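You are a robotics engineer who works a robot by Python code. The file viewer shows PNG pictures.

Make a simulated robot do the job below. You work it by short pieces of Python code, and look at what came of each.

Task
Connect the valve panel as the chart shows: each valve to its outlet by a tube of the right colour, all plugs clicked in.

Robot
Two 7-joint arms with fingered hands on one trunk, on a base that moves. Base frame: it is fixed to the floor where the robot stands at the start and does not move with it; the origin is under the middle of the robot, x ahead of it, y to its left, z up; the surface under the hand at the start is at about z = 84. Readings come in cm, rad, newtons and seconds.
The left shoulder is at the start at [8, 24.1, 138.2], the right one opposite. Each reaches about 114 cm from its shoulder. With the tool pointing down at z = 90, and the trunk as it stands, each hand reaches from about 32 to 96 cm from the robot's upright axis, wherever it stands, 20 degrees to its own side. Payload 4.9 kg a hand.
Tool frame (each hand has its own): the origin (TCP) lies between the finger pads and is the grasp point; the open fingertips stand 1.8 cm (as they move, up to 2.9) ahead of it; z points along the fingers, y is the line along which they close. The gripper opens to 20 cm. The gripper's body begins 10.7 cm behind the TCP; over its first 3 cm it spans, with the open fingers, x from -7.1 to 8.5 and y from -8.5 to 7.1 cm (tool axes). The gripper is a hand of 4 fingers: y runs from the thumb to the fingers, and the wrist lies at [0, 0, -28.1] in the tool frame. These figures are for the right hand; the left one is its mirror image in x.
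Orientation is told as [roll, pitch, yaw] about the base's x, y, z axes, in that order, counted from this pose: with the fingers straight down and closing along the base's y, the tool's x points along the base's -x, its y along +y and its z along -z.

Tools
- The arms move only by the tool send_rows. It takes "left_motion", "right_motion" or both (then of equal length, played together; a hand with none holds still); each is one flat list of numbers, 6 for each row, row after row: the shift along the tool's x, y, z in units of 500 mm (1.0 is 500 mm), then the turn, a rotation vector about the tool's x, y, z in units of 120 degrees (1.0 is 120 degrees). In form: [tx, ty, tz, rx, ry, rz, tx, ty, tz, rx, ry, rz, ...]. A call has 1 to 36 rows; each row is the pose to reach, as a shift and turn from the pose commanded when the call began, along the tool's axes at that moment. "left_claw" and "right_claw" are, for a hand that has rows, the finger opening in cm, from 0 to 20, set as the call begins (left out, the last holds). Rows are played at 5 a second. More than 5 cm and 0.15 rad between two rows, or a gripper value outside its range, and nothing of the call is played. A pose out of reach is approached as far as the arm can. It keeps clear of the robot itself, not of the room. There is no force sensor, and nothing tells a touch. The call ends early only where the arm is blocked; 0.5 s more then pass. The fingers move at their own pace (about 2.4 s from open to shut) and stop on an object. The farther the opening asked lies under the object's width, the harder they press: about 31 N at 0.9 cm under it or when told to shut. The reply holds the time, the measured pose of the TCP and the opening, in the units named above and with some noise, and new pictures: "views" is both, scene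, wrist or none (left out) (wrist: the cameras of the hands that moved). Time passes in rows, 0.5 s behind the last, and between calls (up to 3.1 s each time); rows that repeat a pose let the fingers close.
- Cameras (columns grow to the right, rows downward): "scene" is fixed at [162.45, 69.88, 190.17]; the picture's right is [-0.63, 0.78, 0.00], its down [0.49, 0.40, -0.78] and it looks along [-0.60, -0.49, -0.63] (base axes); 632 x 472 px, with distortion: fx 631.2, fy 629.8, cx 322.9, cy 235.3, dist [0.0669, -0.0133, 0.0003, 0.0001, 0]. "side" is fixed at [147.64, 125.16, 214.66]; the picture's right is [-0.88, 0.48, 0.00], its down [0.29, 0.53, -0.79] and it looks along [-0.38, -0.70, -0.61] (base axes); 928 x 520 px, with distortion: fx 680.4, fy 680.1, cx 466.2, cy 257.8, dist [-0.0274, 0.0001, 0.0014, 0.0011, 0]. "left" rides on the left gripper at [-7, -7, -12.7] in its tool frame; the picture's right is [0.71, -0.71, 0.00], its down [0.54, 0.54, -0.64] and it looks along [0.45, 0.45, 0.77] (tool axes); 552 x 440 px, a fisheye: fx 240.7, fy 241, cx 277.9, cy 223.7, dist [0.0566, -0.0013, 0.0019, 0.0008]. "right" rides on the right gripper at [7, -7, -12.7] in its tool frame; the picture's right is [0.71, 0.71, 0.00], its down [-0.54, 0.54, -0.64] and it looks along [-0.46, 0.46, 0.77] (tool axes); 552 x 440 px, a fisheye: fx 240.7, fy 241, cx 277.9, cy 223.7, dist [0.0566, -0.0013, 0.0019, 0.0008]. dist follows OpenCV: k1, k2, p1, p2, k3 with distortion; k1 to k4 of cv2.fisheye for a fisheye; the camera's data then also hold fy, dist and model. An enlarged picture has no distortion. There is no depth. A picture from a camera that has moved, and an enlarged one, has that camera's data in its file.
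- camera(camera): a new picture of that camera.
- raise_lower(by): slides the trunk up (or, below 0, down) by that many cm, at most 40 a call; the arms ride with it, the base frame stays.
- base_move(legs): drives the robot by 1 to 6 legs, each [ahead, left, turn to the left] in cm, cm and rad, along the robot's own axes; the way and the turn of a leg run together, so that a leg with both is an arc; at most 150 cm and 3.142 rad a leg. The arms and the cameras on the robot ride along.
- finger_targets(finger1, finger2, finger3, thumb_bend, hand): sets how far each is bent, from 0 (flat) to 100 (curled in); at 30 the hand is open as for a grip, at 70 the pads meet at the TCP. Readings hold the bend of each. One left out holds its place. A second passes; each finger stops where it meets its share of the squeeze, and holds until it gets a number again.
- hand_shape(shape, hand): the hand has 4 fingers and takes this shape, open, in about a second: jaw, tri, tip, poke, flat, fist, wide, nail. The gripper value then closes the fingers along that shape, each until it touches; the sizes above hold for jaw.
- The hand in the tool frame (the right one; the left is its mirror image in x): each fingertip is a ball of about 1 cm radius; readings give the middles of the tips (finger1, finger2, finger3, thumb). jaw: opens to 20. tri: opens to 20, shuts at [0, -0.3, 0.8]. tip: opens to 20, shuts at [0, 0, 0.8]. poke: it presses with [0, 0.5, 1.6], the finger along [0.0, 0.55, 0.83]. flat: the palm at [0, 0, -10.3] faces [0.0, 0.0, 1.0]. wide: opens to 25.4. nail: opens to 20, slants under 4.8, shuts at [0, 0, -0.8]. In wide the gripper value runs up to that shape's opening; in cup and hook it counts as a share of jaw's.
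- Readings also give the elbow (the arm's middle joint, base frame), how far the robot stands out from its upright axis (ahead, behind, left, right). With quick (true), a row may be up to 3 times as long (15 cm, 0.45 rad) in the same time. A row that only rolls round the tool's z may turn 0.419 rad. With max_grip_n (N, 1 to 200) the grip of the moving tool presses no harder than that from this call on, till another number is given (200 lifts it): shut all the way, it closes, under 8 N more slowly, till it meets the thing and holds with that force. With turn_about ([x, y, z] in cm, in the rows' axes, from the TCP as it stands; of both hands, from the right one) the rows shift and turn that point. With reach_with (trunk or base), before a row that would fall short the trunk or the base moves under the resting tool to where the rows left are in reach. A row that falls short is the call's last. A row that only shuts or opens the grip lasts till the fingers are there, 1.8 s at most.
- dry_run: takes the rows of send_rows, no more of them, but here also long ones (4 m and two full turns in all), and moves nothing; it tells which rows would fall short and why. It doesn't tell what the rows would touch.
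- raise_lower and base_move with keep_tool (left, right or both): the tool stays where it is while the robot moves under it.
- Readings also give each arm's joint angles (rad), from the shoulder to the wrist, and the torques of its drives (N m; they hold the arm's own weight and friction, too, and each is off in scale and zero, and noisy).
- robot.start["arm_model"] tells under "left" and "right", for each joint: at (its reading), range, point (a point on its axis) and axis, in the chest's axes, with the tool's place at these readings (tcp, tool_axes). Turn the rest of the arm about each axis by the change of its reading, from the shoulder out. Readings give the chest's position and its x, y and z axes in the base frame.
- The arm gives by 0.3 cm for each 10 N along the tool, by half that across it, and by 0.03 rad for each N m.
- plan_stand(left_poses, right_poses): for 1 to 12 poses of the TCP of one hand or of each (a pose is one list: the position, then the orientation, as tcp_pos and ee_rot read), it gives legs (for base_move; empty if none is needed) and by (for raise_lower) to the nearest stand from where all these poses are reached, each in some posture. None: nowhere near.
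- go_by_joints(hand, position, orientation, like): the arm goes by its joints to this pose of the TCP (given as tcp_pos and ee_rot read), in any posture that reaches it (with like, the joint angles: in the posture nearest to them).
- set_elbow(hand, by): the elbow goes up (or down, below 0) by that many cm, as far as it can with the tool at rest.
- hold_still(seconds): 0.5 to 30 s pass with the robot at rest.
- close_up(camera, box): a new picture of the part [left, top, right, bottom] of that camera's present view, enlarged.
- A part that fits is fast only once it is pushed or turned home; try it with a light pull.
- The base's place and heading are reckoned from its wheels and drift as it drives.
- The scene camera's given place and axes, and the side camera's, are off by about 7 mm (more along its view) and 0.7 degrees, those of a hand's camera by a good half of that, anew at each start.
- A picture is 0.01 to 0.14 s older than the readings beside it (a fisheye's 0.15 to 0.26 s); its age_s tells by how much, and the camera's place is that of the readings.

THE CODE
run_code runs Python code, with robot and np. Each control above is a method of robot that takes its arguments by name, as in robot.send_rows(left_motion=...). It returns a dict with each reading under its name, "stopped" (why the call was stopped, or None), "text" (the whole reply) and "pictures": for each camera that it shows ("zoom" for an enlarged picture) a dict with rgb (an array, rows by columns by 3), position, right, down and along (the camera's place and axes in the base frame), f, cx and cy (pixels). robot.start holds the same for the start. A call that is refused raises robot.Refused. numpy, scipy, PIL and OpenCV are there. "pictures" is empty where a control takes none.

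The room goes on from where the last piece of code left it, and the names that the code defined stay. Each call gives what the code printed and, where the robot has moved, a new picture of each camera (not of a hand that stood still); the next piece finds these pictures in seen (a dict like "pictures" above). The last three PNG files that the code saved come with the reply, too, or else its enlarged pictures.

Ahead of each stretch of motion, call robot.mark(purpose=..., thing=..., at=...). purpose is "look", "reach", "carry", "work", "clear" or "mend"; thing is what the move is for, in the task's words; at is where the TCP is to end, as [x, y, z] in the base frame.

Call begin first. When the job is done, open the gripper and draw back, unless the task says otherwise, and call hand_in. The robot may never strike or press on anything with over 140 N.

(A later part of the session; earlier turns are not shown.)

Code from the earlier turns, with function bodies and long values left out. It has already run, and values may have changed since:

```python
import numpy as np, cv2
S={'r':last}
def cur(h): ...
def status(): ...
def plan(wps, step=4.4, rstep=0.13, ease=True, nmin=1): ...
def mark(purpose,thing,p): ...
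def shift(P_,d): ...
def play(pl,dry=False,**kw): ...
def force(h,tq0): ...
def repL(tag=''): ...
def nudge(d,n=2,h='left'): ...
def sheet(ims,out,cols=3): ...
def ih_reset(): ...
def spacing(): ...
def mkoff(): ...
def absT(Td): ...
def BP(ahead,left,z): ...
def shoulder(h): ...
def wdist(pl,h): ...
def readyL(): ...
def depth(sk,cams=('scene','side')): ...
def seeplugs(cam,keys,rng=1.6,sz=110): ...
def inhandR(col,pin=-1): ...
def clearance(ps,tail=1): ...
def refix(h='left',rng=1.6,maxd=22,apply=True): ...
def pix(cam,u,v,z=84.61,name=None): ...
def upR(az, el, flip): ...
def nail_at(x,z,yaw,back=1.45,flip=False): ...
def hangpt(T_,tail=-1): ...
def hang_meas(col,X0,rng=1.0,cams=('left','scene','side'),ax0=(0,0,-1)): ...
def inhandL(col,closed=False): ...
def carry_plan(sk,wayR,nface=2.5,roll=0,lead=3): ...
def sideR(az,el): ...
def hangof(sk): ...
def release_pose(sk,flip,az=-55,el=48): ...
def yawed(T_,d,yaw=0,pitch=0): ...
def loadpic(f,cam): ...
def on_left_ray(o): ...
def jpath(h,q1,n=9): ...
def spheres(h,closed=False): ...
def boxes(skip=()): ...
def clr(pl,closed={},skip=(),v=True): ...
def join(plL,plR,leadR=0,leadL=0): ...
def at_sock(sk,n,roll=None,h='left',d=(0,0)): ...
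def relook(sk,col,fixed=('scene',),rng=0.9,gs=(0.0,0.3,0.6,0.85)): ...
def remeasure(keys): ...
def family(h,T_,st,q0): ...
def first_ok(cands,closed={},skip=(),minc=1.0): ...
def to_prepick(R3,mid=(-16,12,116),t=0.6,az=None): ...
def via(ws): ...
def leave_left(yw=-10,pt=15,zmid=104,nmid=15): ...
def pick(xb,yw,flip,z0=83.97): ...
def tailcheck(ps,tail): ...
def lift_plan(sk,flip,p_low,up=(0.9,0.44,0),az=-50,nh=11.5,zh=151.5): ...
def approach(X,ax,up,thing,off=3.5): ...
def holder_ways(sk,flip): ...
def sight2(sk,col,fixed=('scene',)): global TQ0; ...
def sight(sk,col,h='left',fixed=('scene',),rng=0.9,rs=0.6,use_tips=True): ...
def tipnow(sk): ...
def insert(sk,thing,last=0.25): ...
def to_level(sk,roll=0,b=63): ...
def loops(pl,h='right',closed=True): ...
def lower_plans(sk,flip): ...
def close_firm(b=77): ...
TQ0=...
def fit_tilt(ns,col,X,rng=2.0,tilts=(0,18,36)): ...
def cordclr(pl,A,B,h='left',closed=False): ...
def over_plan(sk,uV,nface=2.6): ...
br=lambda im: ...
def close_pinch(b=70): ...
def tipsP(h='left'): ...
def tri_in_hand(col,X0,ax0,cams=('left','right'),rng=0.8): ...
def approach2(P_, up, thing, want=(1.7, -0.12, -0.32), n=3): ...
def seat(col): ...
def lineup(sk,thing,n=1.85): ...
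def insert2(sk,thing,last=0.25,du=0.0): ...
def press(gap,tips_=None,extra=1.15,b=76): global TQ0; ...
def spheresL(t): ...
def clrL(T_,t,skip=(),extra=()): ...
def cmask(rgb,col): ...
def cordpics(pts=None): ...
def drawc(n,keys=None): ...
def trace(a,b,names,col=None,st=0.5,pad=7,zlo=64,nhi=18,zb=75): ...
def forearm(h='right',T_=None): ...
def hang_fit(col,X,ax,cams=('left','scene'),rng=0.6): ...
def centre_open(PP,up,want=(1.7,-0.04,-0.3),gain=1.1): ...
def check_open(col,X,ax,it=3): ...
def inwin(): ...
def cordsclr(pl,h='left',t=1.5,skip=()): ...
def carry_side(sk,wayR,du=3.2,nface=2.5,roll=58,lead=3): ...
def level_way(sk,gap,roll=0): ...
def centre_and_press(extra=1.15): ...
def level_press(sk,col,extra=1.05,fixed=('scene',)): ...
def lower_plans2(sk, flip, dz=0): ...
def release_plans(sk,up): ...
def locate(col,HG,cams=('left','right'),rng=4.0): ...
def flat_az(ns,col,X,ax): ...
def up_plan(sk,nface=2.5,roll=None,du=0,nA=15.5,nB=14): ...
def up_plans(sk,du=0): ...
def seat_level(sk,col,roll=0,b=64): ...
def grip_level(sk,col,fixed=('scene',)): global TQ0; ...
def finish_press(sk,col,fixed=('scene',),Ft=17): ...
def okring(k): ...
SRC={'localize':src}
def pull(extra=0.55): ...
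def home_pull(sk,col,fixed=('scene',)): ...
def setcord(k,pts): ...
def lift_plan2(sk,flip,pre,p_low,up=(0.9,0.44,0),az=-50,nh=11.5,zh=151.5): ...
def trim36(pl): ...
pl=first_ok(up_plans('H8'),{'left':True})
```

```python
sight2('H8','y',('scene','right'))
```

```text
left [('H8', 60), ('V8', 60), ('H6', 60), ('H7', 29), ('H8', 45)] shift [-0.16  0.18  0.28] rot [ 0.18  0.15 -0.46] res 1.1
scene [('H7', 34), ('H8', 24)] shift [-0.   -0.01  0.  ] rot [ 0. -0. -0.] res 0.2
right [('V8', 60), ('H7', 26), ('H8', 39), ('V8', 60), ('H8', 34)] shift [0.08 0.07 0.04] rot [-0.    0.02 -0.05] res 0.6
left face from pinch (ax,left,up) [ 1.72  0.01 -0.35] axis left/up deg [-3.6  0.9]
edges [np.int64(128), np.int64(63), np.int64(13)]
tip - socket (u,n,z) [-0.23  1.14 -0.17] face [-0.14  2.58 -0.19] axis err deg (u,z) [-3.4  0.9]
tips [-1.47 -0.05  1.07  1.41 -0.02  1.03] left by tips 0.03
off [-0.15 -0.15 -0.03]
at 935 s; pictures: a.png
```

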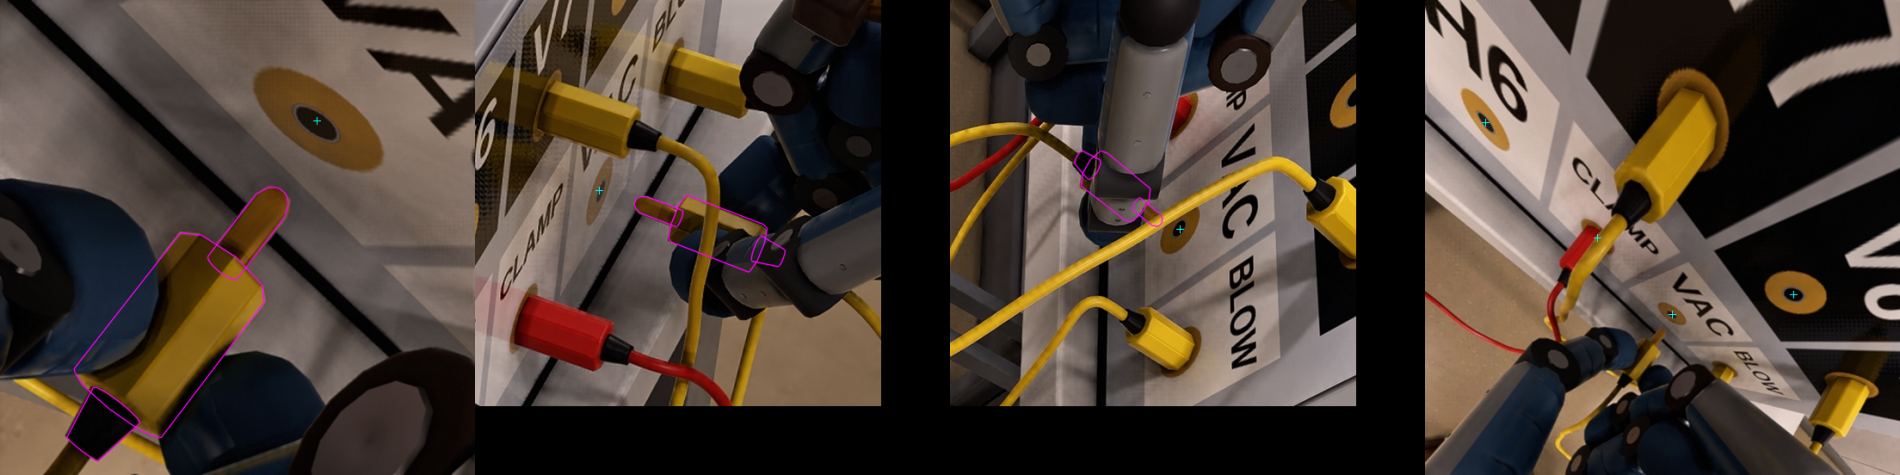

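```python
sight2('H8','y',('scene',)); lineup('H8','yellow tube')
```

```text
left [('H8', 60), ('V8', 60), ('H6', 58), ('H7', 29), ('H8', 44)] shift [-0.16  0.17  0.28] rot [ 0.18  0.15 -0.46] res 1.2
scene [('H7', 38), ('H8', 24)] shift [ 0.   -0.01  0.  ] rot [ 0. -0. -0.] res 0.3
left face from pinch (ax,left,up) [ 1.72  0.02 -0.33] axis left/up deg [-3.7  0.8]
edges [np.int64(127), np.int64(64)]
tip - socket (u,n,z) [-0.22  1.14 -0.15] face [-0.13  2.58 -0.18] axis err deg (u,z) [-3.4  0.9]
tips [-1.47 -0.05  1.07  1.41 -0.02  1.03] left by tips 0.03
off [-0.15 -0.15 -0.03]
tip now [ 0.06  0.38 -0.  ]
at 937 s; pictures: scene, left, side, a.png
```

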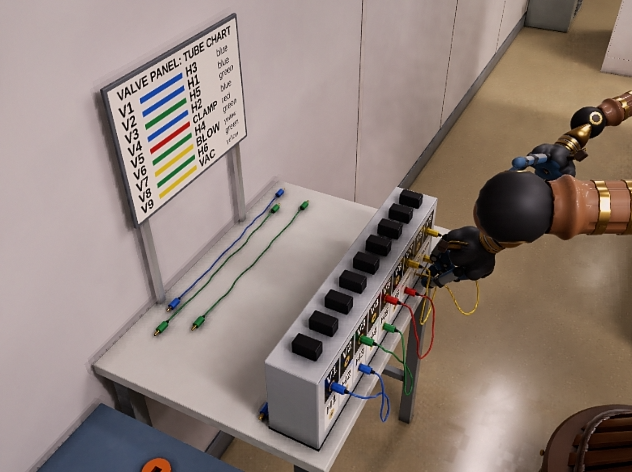

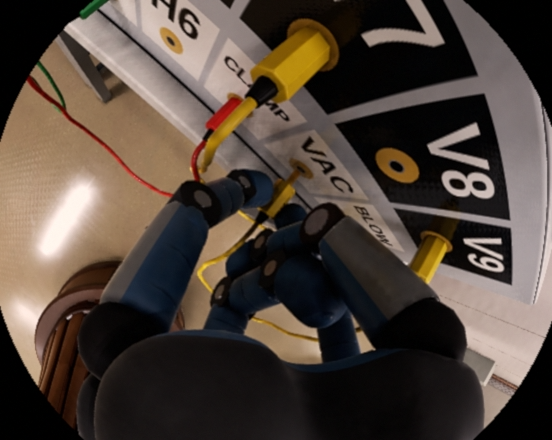

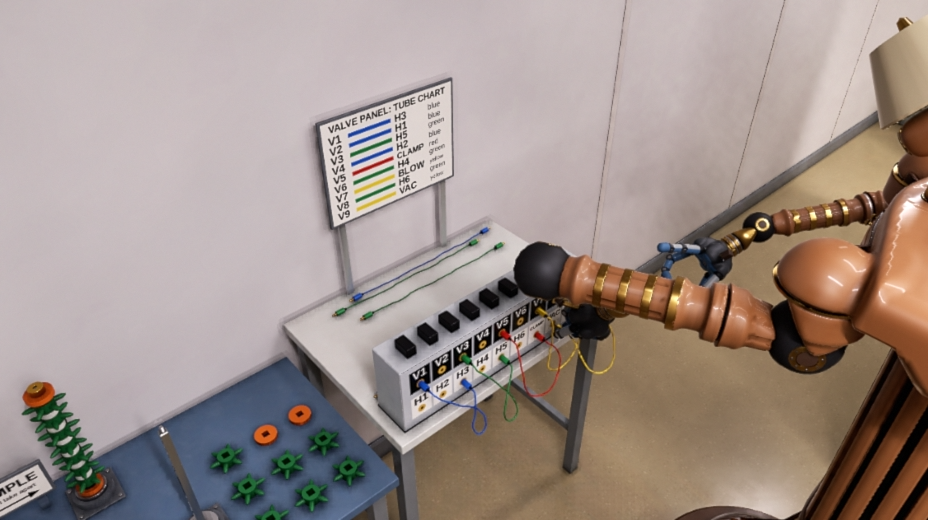

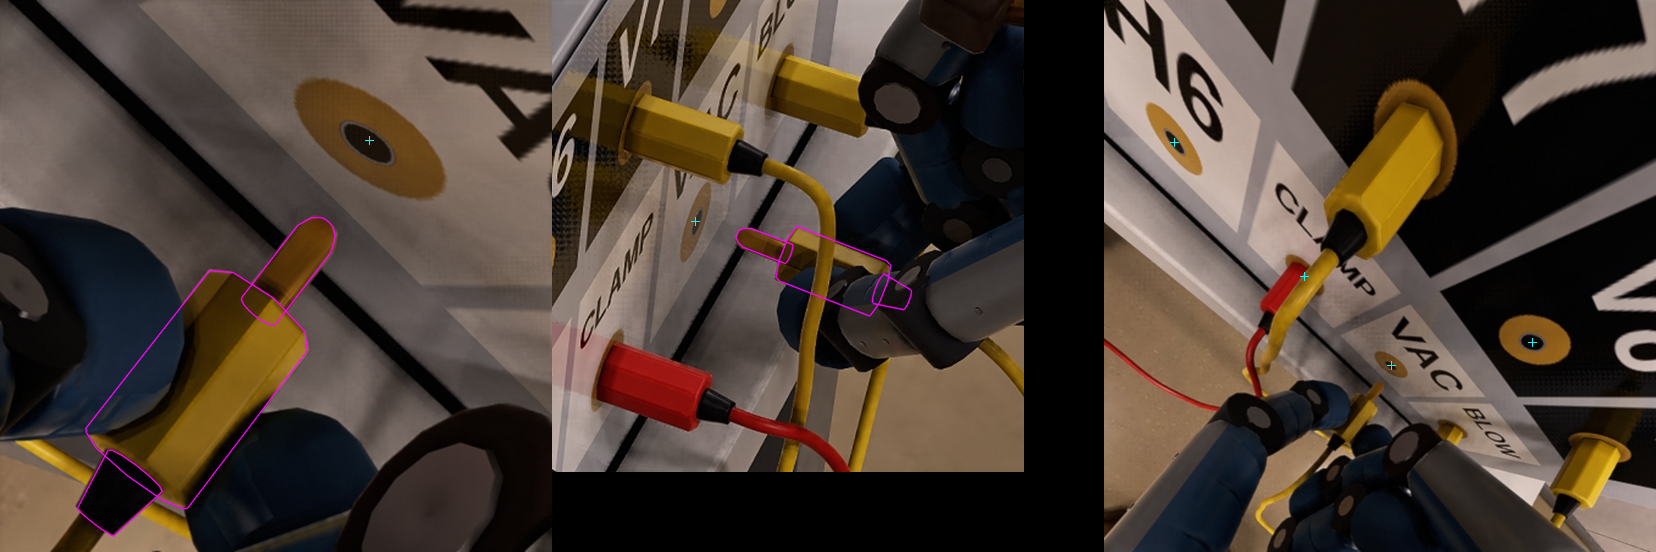

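```python
sight2('H8','y',('scene',))
```

```text
left [('H8', 55), ('V8', 59), ('H6', 60)] shift [-0.09 -0.08  0.15] rot [ 0.14  0.13 -0.42] res 1.0
scene [('H7', 35)] shift [ 0.   -0.01  0.  ] rot [ 0. -0.  0.] res 0.1
left face from pinch (ax,left,up) [ 1.72  0.02 -0.31] axis left/up deg [-3.7  0.8]
edges [np.int64(118), np.int64(57)]
tip - socket (u,n,z) [0.14 0.33 0.12] face [0.14 1.78 0.12] axis err deg (u,z) [-0.1  0.3]
tips [-1.47 -0.05  1.07  1.41 -0.02  1.03] left by tips 0.03
off [-0.09 -0.19  0.09]
at 937 s; pictures: a.png
```

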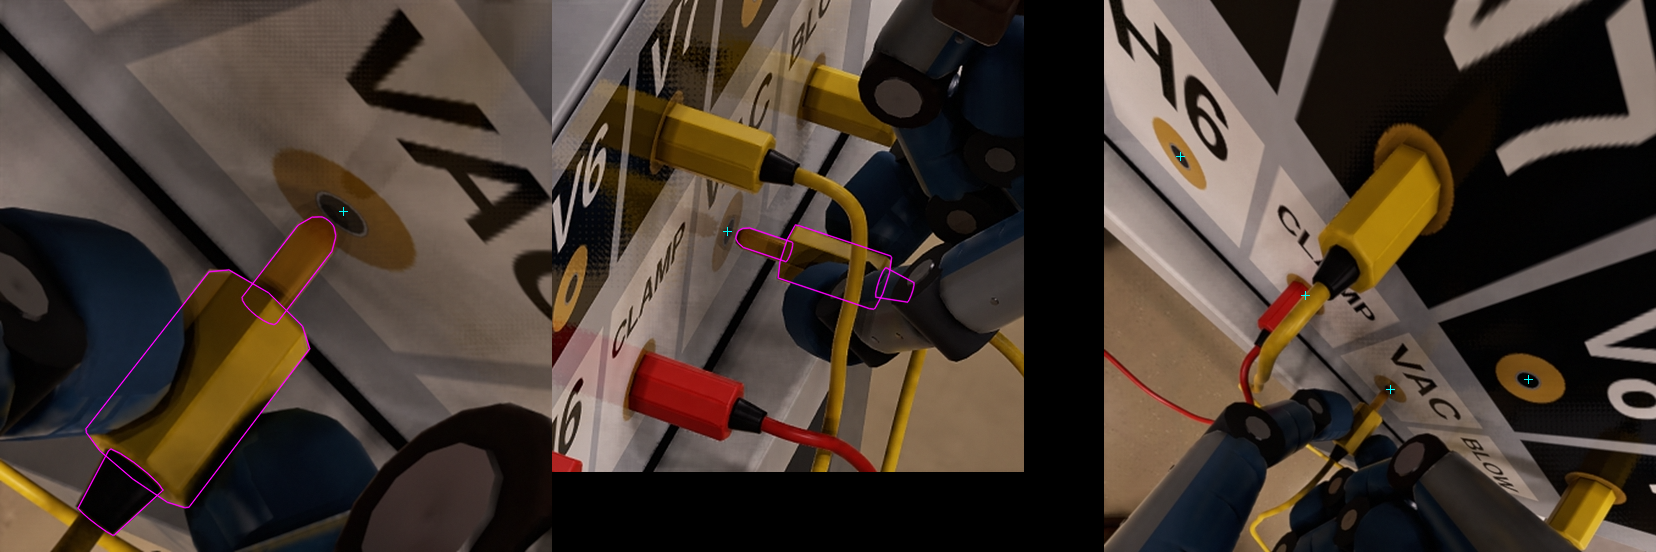

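```python
print(insert2('H8','yellow tube'))
```

```text
start err [0.19 0.03 0.04] F on plug [ 0. -1.  1.] tips [-1.47 -0.05  1.07  1.4   0.07  1.01]
tip [ 0.12 -0.3   0.1 ] fingers moved [ 0.    0.    0.   -0.01  0.09 -0.02]
in err [0.07 0.09 0.  ] F on plug [-0. -4.  1.] tips [-1.5   0.16  1.    1.4   0.22  0.99]
tip [ 0.01 -1.03  0.27]
True
at 939 s; pictures: scene, left, side
```

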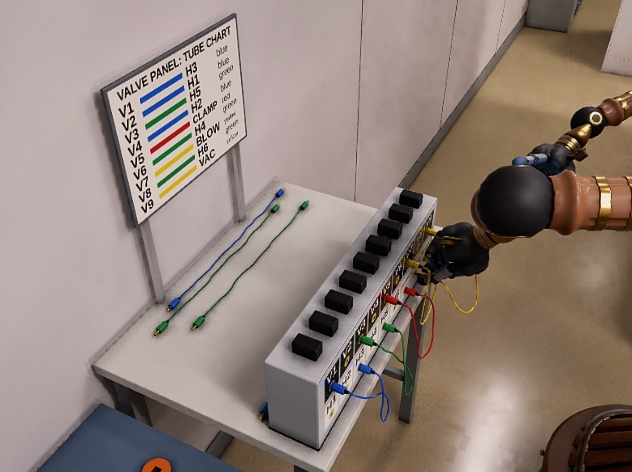

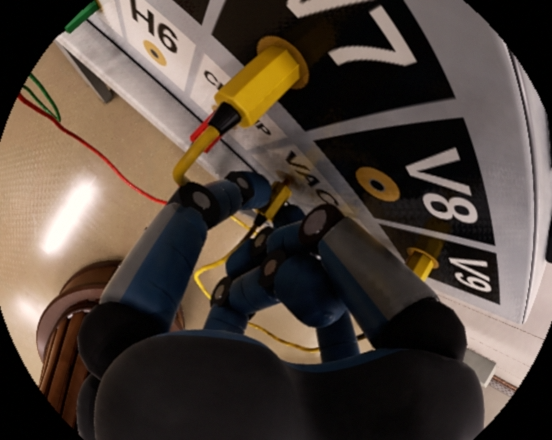

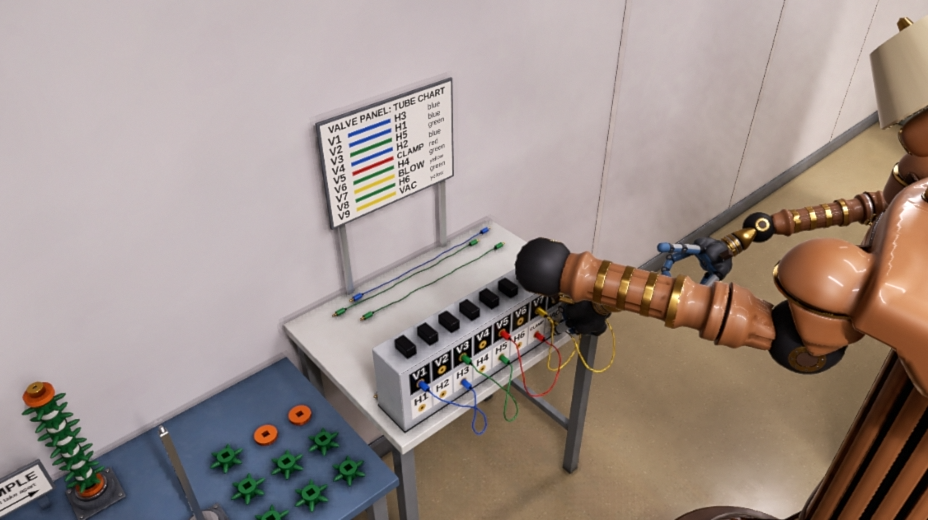

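```python
ims=relook('H8','y',gs=(0.6,0.85,1.1)); sheet(ims,'b',2)
pl=plan({'left':level_way('H8',min(S['gap'],0.7),0)},rstep=0.14)
for t in (2.45,2.2):
    print(t)
    for T_ in [cur('left')]+pl['left'][::2]+pl['left'][-1:]: print(clrL(T_,t))
    cordsclr(pl,t=t)
print(wdist(pl,'left'))
```

```text
gap 0.76 axis(u,z) [ 0.5 -3.2] 138 grip point [-0.07  2.55  0.14] tips [ 1.33  2.43  0.58 -1.57  2.31  0.54]
2.45
H9 0.9 [4.4, 0.0, -1.2] | panel 0.9 [0.0, -4.5, -5.0] | H7 1.3 [-4.4, 0.0, -1.2]
H9 0.9 [4.4, 0.0, -1.2] | H7 1.2 [-4.4, 0.0, -1.2] | panel 1.2 [2.4, 0.0, 0.9]
H7 0.7 [-4.4, 0.0, -1.2] | H9 0.8 [4.4, 0.0, -1.2] | panel 1.8 [-2.4, 0.0, 0.9]
H7 0.5 [-4.4, 0.0, -1.2] | H9 0.7 [4.4, 0.0, -1.2] | panel 1.9 [-2.4, 0.0, 0.9]
H7 0.6 [-4.4, 0.0, -1.2] | H9 0.8 [4.4, 0.0, -1.2] | panel 1.9 [-2.4, 0.0, 0.9]
H7 0.6 [-4.4, 0.0, -1.2] | H9 0.8 [4.4, 0.0, -1.2] | panel 1.9 [-2.4, 0.0, 0.9]
left to cords: ['V7 [(0, -0.2), (1, -0.1), (2, 0.0), (3, 0.2), (4, 0.3), (5, 0.3), (6, 0.3), (7, 0.3)] at [-5.75  0.   -4.5 ]', 'V5 [(2, 0.9), (3, 0.6), (4, 0.5), (5, 0.2), (6, 0.0), (7, -0.0)] at [-4.45  0.   -1.2 ]']
2.2
panel 0.9 [0.0, -4.5, -5.0] | H9 1.1 [4.2, 0.0, -1.2] | H7 1.5 [-4.2, 0.0, -1.2]
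H9 1.0 [4.2, 0.0, -1.2] | panel 1.2 [2.2, 0.0, 0.9] | H7 1.4 [-4.2, 0.0, -1.2]
H7 0.9 [-4.2, 0.0, -1.2] | H9 1.0 [4.2, 0.0, -1.2] | panel 1.8 [-2.2, 0.0, 0.9]
H7 0.8 [-4.2, 0.0, -1.2] | H9 1.0 [4.2, 0.0, -1.2] | panel 1.9 [-2.2, 0.0, 0.9]
H7 0.8 [-4.2, 0.0, -1.2] | H9 1.0 [4.2, 0.0, -1.2] | panel 1.9 [-2.2, 0.0, 0.9]
H7 0.8 [-4.2, 0.0, -1.2] | H9 1.0 [4.2, 0.0, -1.2] | panel 1.9 [-2.2, 0.0, 0.9]
left to cords: ['V7 [(0, -0.1), (1, 0.1), (2, 0.2), (3, 0.4), (4, 0.5), (5, 0.5), (6, 0.6), (7, 0.5)] at [-5.5  0.  -4.5]', 'V5 [(2, 1.0), (3, 0.8), (4, 0.6), (5, 0.4), (6, 0.2), (7, 0.1)] at [-4.2  0.  -1.2]']
[51. 50. 50. 51. 52. 54. 57. 58.]
at 939 s; pictures: b.png
```

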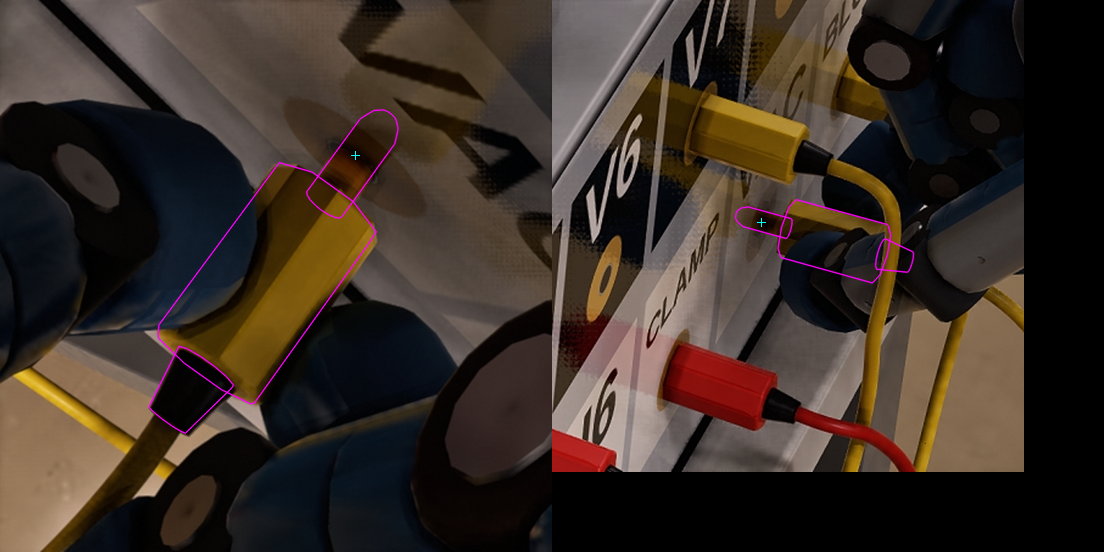

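```python
nudge([0,-0.2,-0.22],1); repL()
```

```text
err [0.1  0.12 0.08] F on plug [-0. -7. -1.] tips [-1.5   0.16  1.    1.38  0.18  1.07]
at 940 s; pictures: scene, side
```

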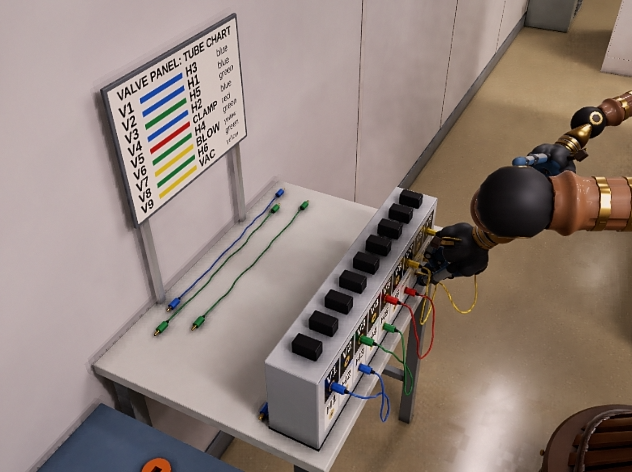

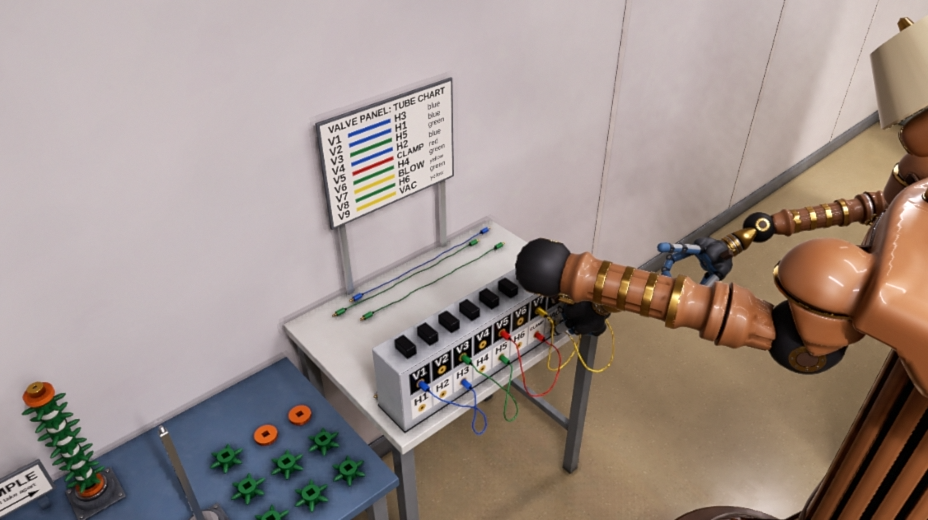

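```python
seat_level('H8','y',roll=0,b=64)
```

```text
gap 0.62 axis(u,z) [3.4 3. ] 159 grip point [-0.16  2.42 -0.11] tips [ 1.32  2.31  0.42 -1.55  2.11  0.35]
H9 0.7 [4.4, 0.0, -1.2] | H7 1.0 [-4.4, 0.0, -1.2] | panel 1.0 [2.4, 0.0, 0.9]
H7 0.6 [-4.4, 0.0, -1.2] | H9 0.7 [4.4, 0.0, -1.2] | panel 1.8 [-2.4, 0.0, 0.9]
H7 0.5 [-4.4, 0.0, -1.2] | H9 0.7 [4.4, 0.0, -1.2] | panel 1.8 [-2.4, 0.0, 0.9]
H7 0.5 [-4.4, 0.0, -1.2] | H9 0.7 [4.4, 0.0, -1.2] | panel 1.8 [-2.4, 0.0, 0.9]
left to cords: ['V7 [(0, -0.4), (1, -0.2), (2, -0.0), (3, 0.1), (4, 0.3), (5, 0.3), (6, 0.3), (7, 0.3)] at [-5.75  0.   -4.5 ]', 'V5 [(2, 0.8), (3, 0.6), (4, 0.5), (5, 0.3), (6, 0.0), (7, -0.0)] at [-4.45  0.   -1.2 ]']
50.0
rows 8 every row is in reach
left H9 0.9 (row 0, at [ 3.5  0.  -1.2]); H7 0.9 (row 2, at [-3.5  0.  -1.2]); panel 1.0 (row 0, at [1.5 0.  0.9])
candidate 0
bend [64.0, 100.0, 64.0, 91.0] spacing 4.78
t 943.3 base [-30.75  70.82] -89.1 chest z 137.36
left tcp [-19.06   3.85  88.8 ] err [ 0.03 -0.02 -0.02] [-0.04 -0.1  -0.5 ] elbow [ 14.99  31.19 114.36] q [ 0.65  1.11 -2.45  1.88 -0.74 -1.63 -1.02] bend [64.0, 100.0, 64.0, 92.0]
right tcp [-46.15  17.02  98.07] err [0.03 0.02 0.01] [ 0.06 -0.08  0.03] elbow [-96.73  55.22 122.55] q [ 1.5   1.28 -2.09  2.2   1.84 -0.41  0.63] bend [0.0, 71.0, 0.0, 60.0]
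at 943 s; pictures: scene, left, side, b.png
```

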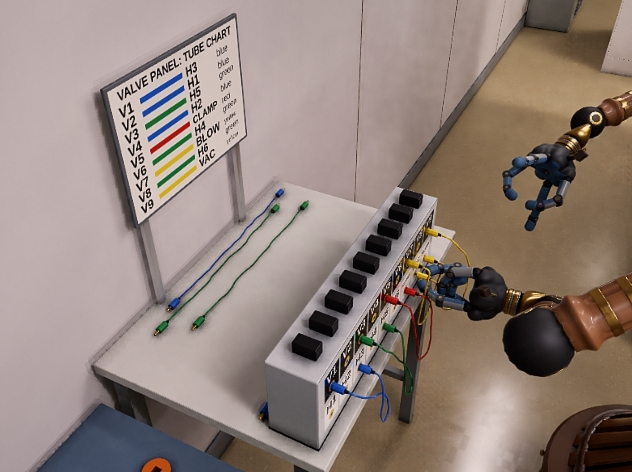

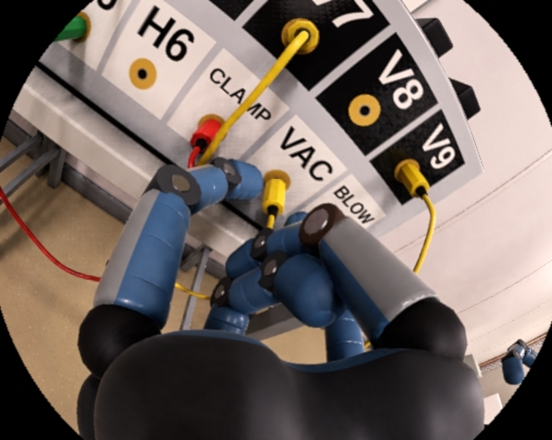

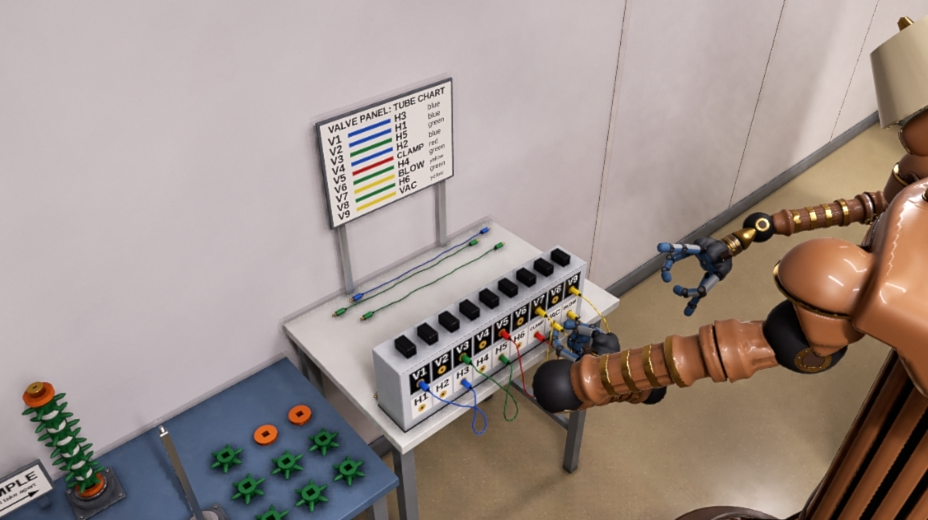

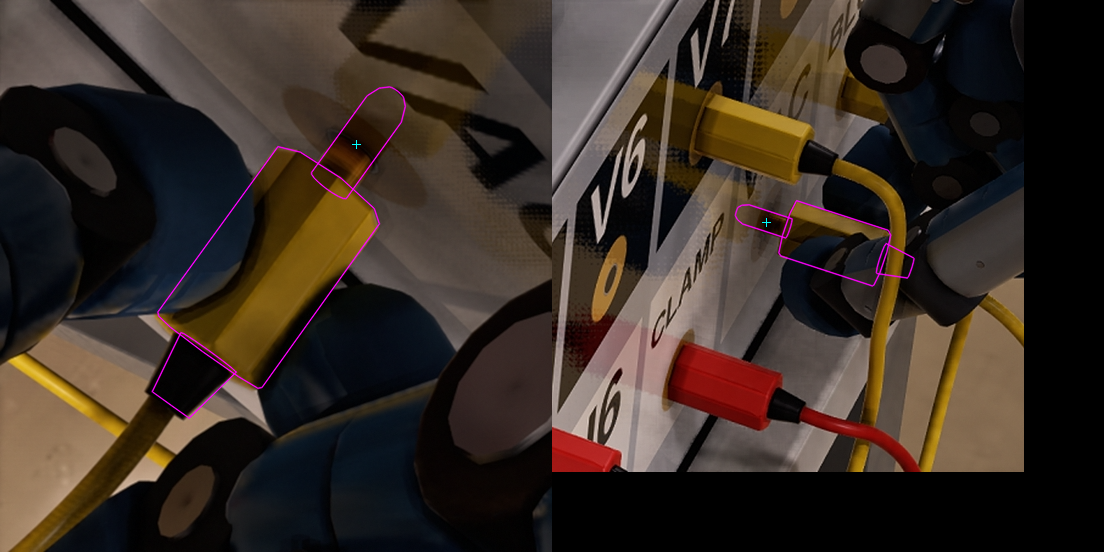

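```python
grip_level('H8','y')
```

```text
gap 1.01 axis(u,z) [-2.1  0.9] 164 grip point [ 0.16  2.8  -0.03] tips [ 2.4   3.11 -0.09 -2.43  3.22 -0.06]
not gripping [ 0.18 -0.03  0.07]
at 943 s; pictures: b.png
```

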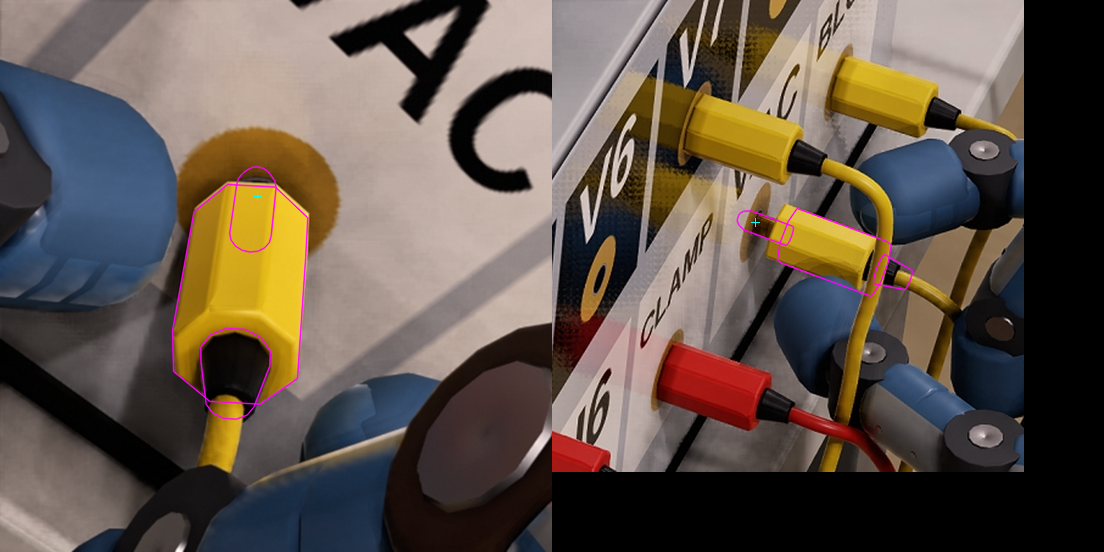

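```python
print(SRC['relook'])
ims=relook('H8','y',gs=(0.5,0.65),fixed=('side',)); sheet(ims,'b',2)
```

```text
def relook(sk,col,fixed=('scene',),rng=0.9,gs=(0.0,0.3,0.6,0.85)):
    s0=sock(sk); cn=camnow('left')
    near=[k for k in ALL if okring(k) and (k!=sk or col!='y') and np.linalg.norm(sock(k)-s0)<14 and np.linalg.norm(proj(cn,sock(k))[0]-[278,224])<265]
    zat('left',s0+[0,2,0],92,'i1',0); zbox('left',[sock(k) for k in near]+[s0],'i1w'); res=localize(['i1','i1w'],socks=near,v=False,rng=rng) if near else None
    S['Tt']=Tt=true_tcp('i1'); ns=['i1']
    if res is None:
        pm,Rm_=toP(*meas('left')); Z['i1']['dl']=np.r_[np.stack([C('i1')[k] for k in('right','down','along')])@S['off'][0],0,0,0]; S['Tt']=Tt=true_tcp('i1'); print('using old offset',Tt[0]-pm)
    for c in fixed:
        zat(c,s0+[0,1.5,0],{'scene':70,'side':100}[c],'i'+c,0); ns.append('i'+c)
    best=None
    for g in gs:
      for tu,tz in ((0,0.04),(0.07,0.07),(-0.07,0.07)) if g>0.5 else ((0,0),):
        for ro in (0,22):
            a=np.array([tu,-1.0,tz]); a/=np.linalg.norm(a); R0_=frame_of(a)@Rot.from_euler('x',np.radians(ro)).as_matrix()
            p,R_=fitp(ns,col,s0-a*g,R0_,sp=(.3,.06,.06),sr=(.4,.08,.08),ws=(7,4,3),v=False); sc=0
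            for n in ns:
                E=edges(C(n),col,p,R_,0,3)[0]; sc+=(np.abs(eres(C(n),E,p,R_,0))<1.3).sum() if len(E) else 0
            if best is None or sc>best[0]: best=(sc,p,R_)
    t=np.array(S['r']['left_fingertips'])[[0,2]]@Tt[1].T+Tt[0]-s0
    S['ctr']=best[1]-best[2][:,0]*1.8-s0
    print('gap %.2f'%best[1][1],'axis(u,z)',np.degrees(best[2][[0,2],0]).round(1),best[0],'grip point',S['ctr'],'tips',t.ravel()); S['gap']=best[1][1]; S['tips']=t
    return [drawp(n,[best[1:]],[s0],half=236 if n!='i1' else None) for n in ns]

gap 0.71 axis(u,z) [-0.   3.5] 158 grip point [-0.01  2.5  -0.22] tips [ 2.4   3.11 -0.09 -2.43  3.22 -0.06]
at 943 s; pictures: b.png
```

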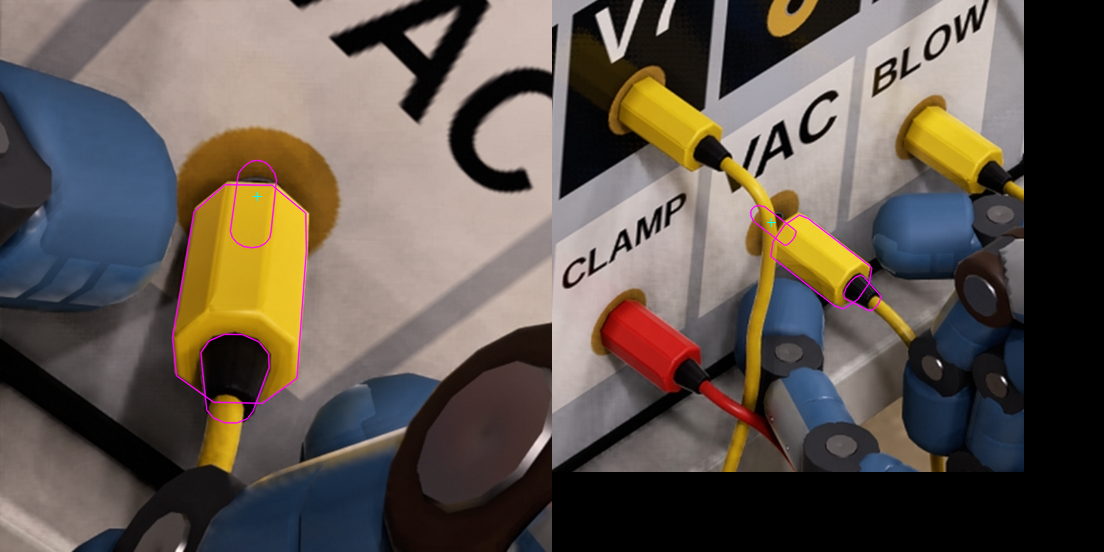

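```python
grip_level('H8','y',fixed=('side',))
```

```text
gap 0.92 axis(u,z) [-1.6  1.5] 165 grip point [ 0.12  2.72 -0.09] tips [ 2.4   3.11 -0.09 -2.43  3.22 -0.06]
bend [69.0, 100.0, 69.0, 93.0] spacing 3.01
start err [-0.03  0.39  0.1 ] F on plug [-1. -7.  2.] tips [-1.49  0.1   0.6   1.37  0.11  0.61]
e0 [ 0.06 -0.07 -0.03]
at 946 s; pictures: scene, left, side, b.png
```

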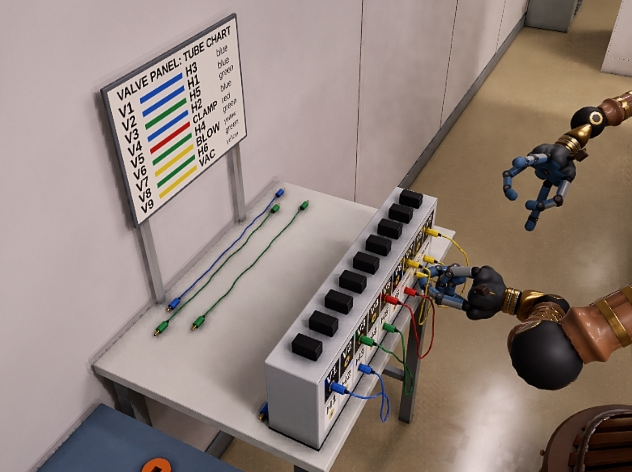

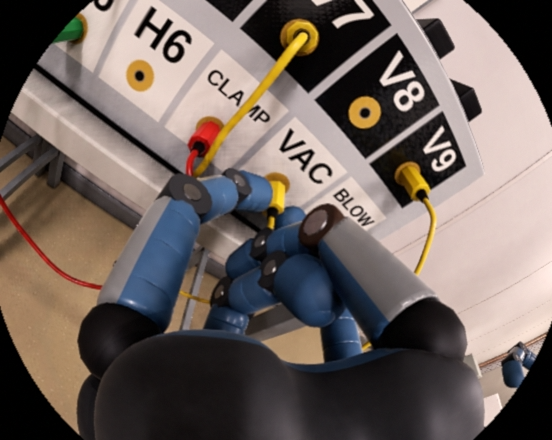

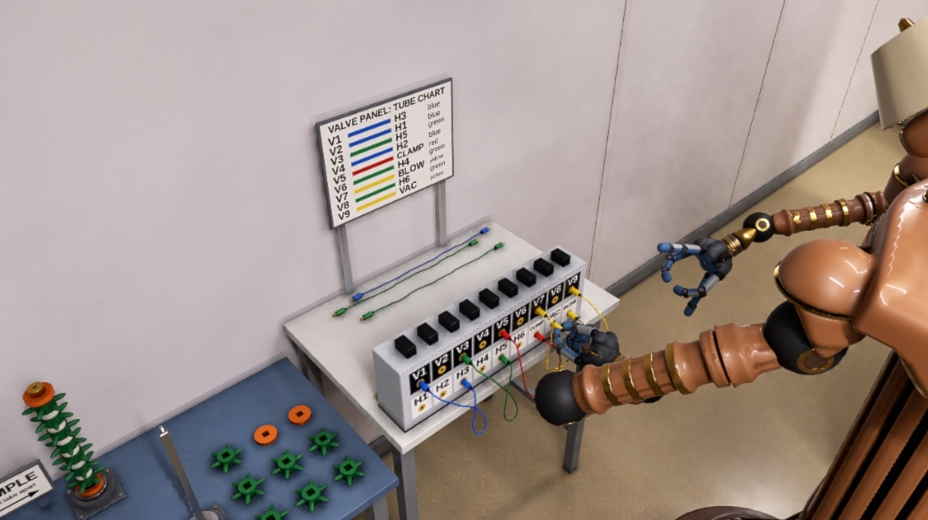

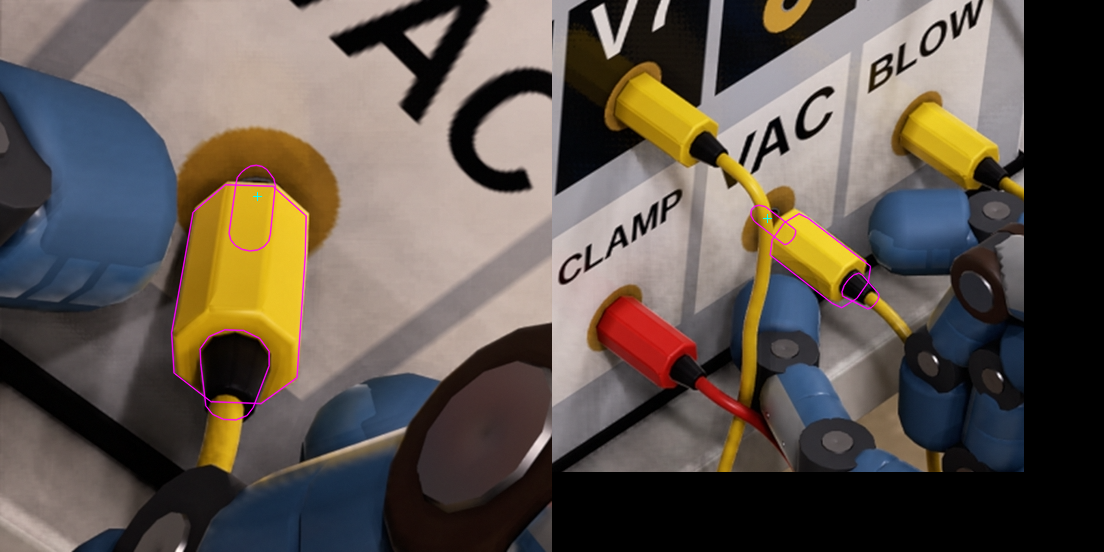

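```python
ims=relook('H8','y',gs=(0.35,0.6),fixed=('scene','side')); sheet(ims,'b',3); repL()
```

```text
gap 0.51 axis(u,z) [-0.1  3.9] 118 grip point [-0.03  2.31 -0.22] tips [ 1.44  3.01 -0.03 -1.42  3.04 -0.05]
 err [-0.03  0.39  0.1 ] F on plug [-1. -7.  2.] tips [-1.49  0.1   0.6   1.37  0.11  0.61]
at 946 s; pictures: b.png
```

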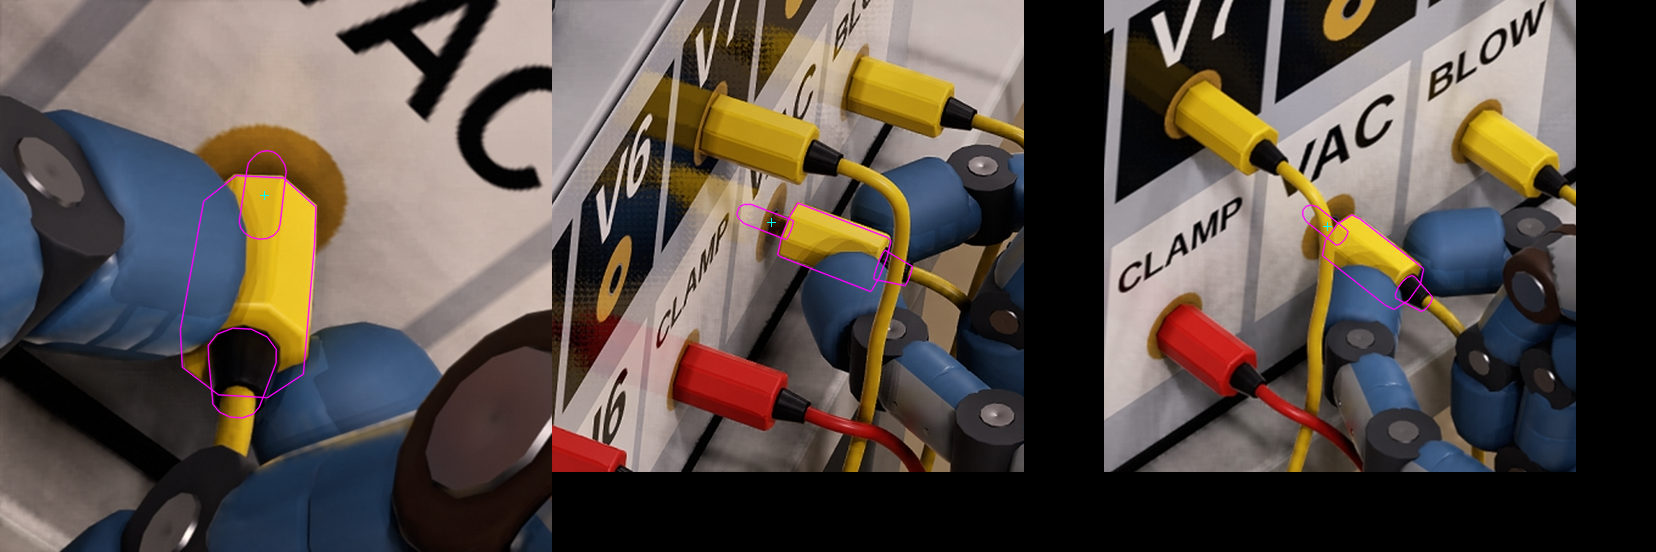

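```python
def press_now(Ft=17):
    c=S['ctr']; f=-force('left',TQ0)[1]
    d=np.array([-1.25*c[0],-(S['gap']+0.1+max(0,Ft-f)*0.045),-1.25*c[2]]); print('push',d,'from F %.0f'%f)
    T_=cur('left'); play({'left':[shift(T_,[d[0]*min(1,3*k),d[1]*k,d[2]*min(1,3*k)]) for k in (0.2,0.5,0.8,1.0)]}); repL('push'); print('spacing %.2f'%spacing())
press_now()
```

```text
push [ 0.04 -1.06  0.28] from F 7
push err [-0.02  0.82 -0.13] F on plug [ -1. -19.  -1.] tips [-1.51  0.02  0.52  1.48  0.14  0.51]
spacing 2.99
at 947 s; pictures: scene, left, side
```

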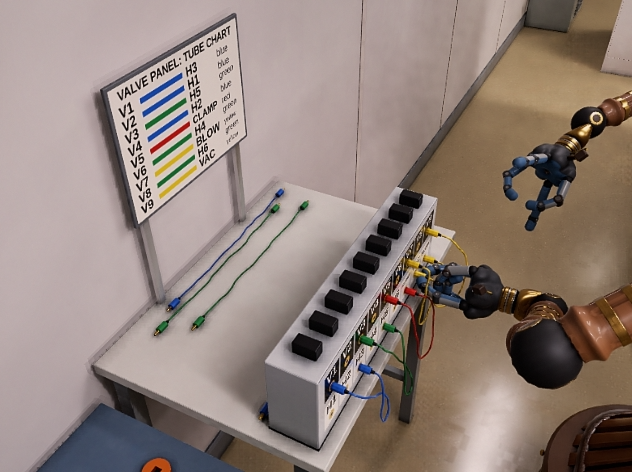

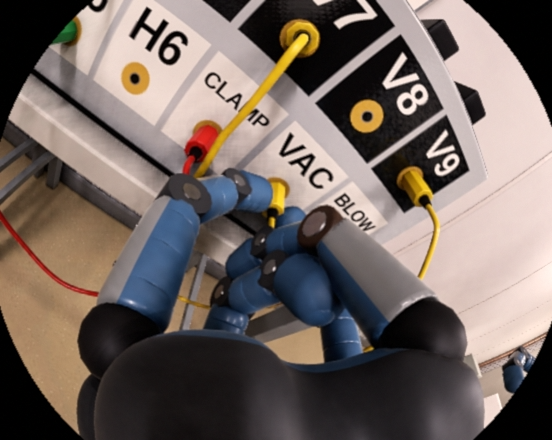

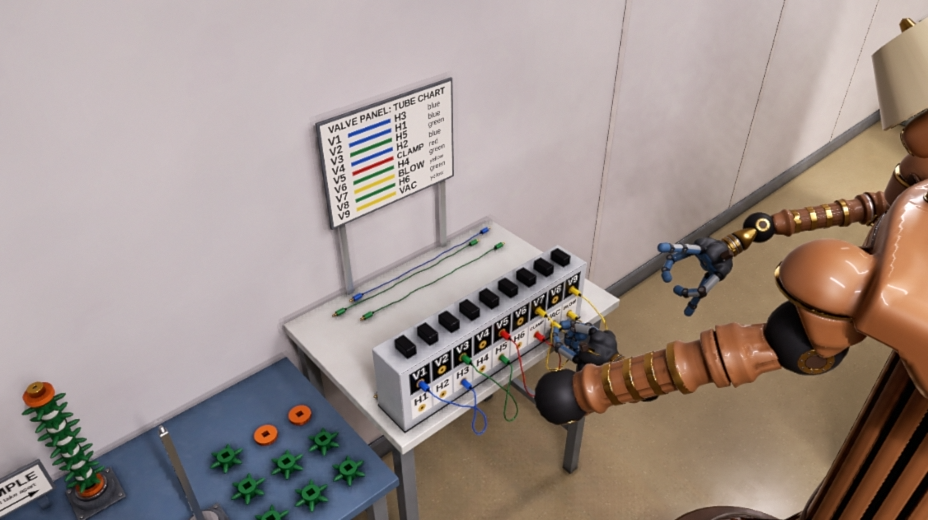

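```python
home_pull('H8','y',fixed=('scene','side'))
```

```text
gap 0.12 axis(u,z) [0.5 3.2] 108 grip point [-0.01  1.91 -0.09] tips [ 1.48  2.48  0.11 -1.5   2.54 -0.01]
 err [-0.02  0.82 -0.13] F on plug [ -1. -19.  -1.] tips [-1.51  0.02  0.52  1.48  0.14  0.51]
at 947 s; pictures: b.png
```

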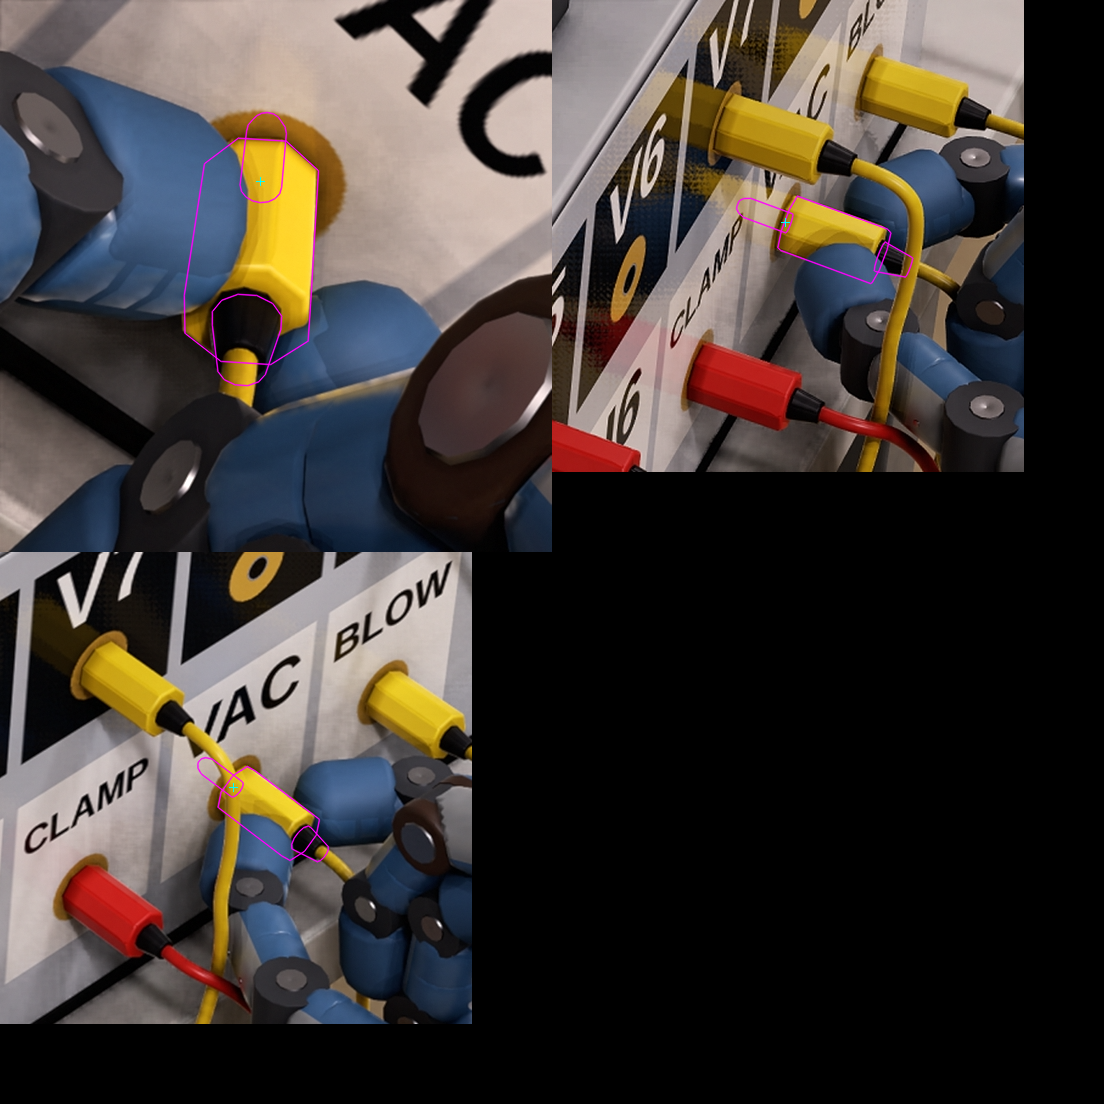

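```python
ims=depth('H8')+depth('H9'); sheet([cv2.resize(i,None,fx=2,fy=2,interpolation=cv2.INTER_CUBIC) for i in ims],'a',2)
```

```text
H8 ['scene gap -0.07 ax [0.1 0.7] n45', 'side gap -0.22 ax [-0.2  0.2] n30']
H9 ['scene gap -0.07 ax [0.6 0.6] n60', 'side gap 0.08 ax [-0.6  0.1] n54']
at 947 s; pictures: a.png
```

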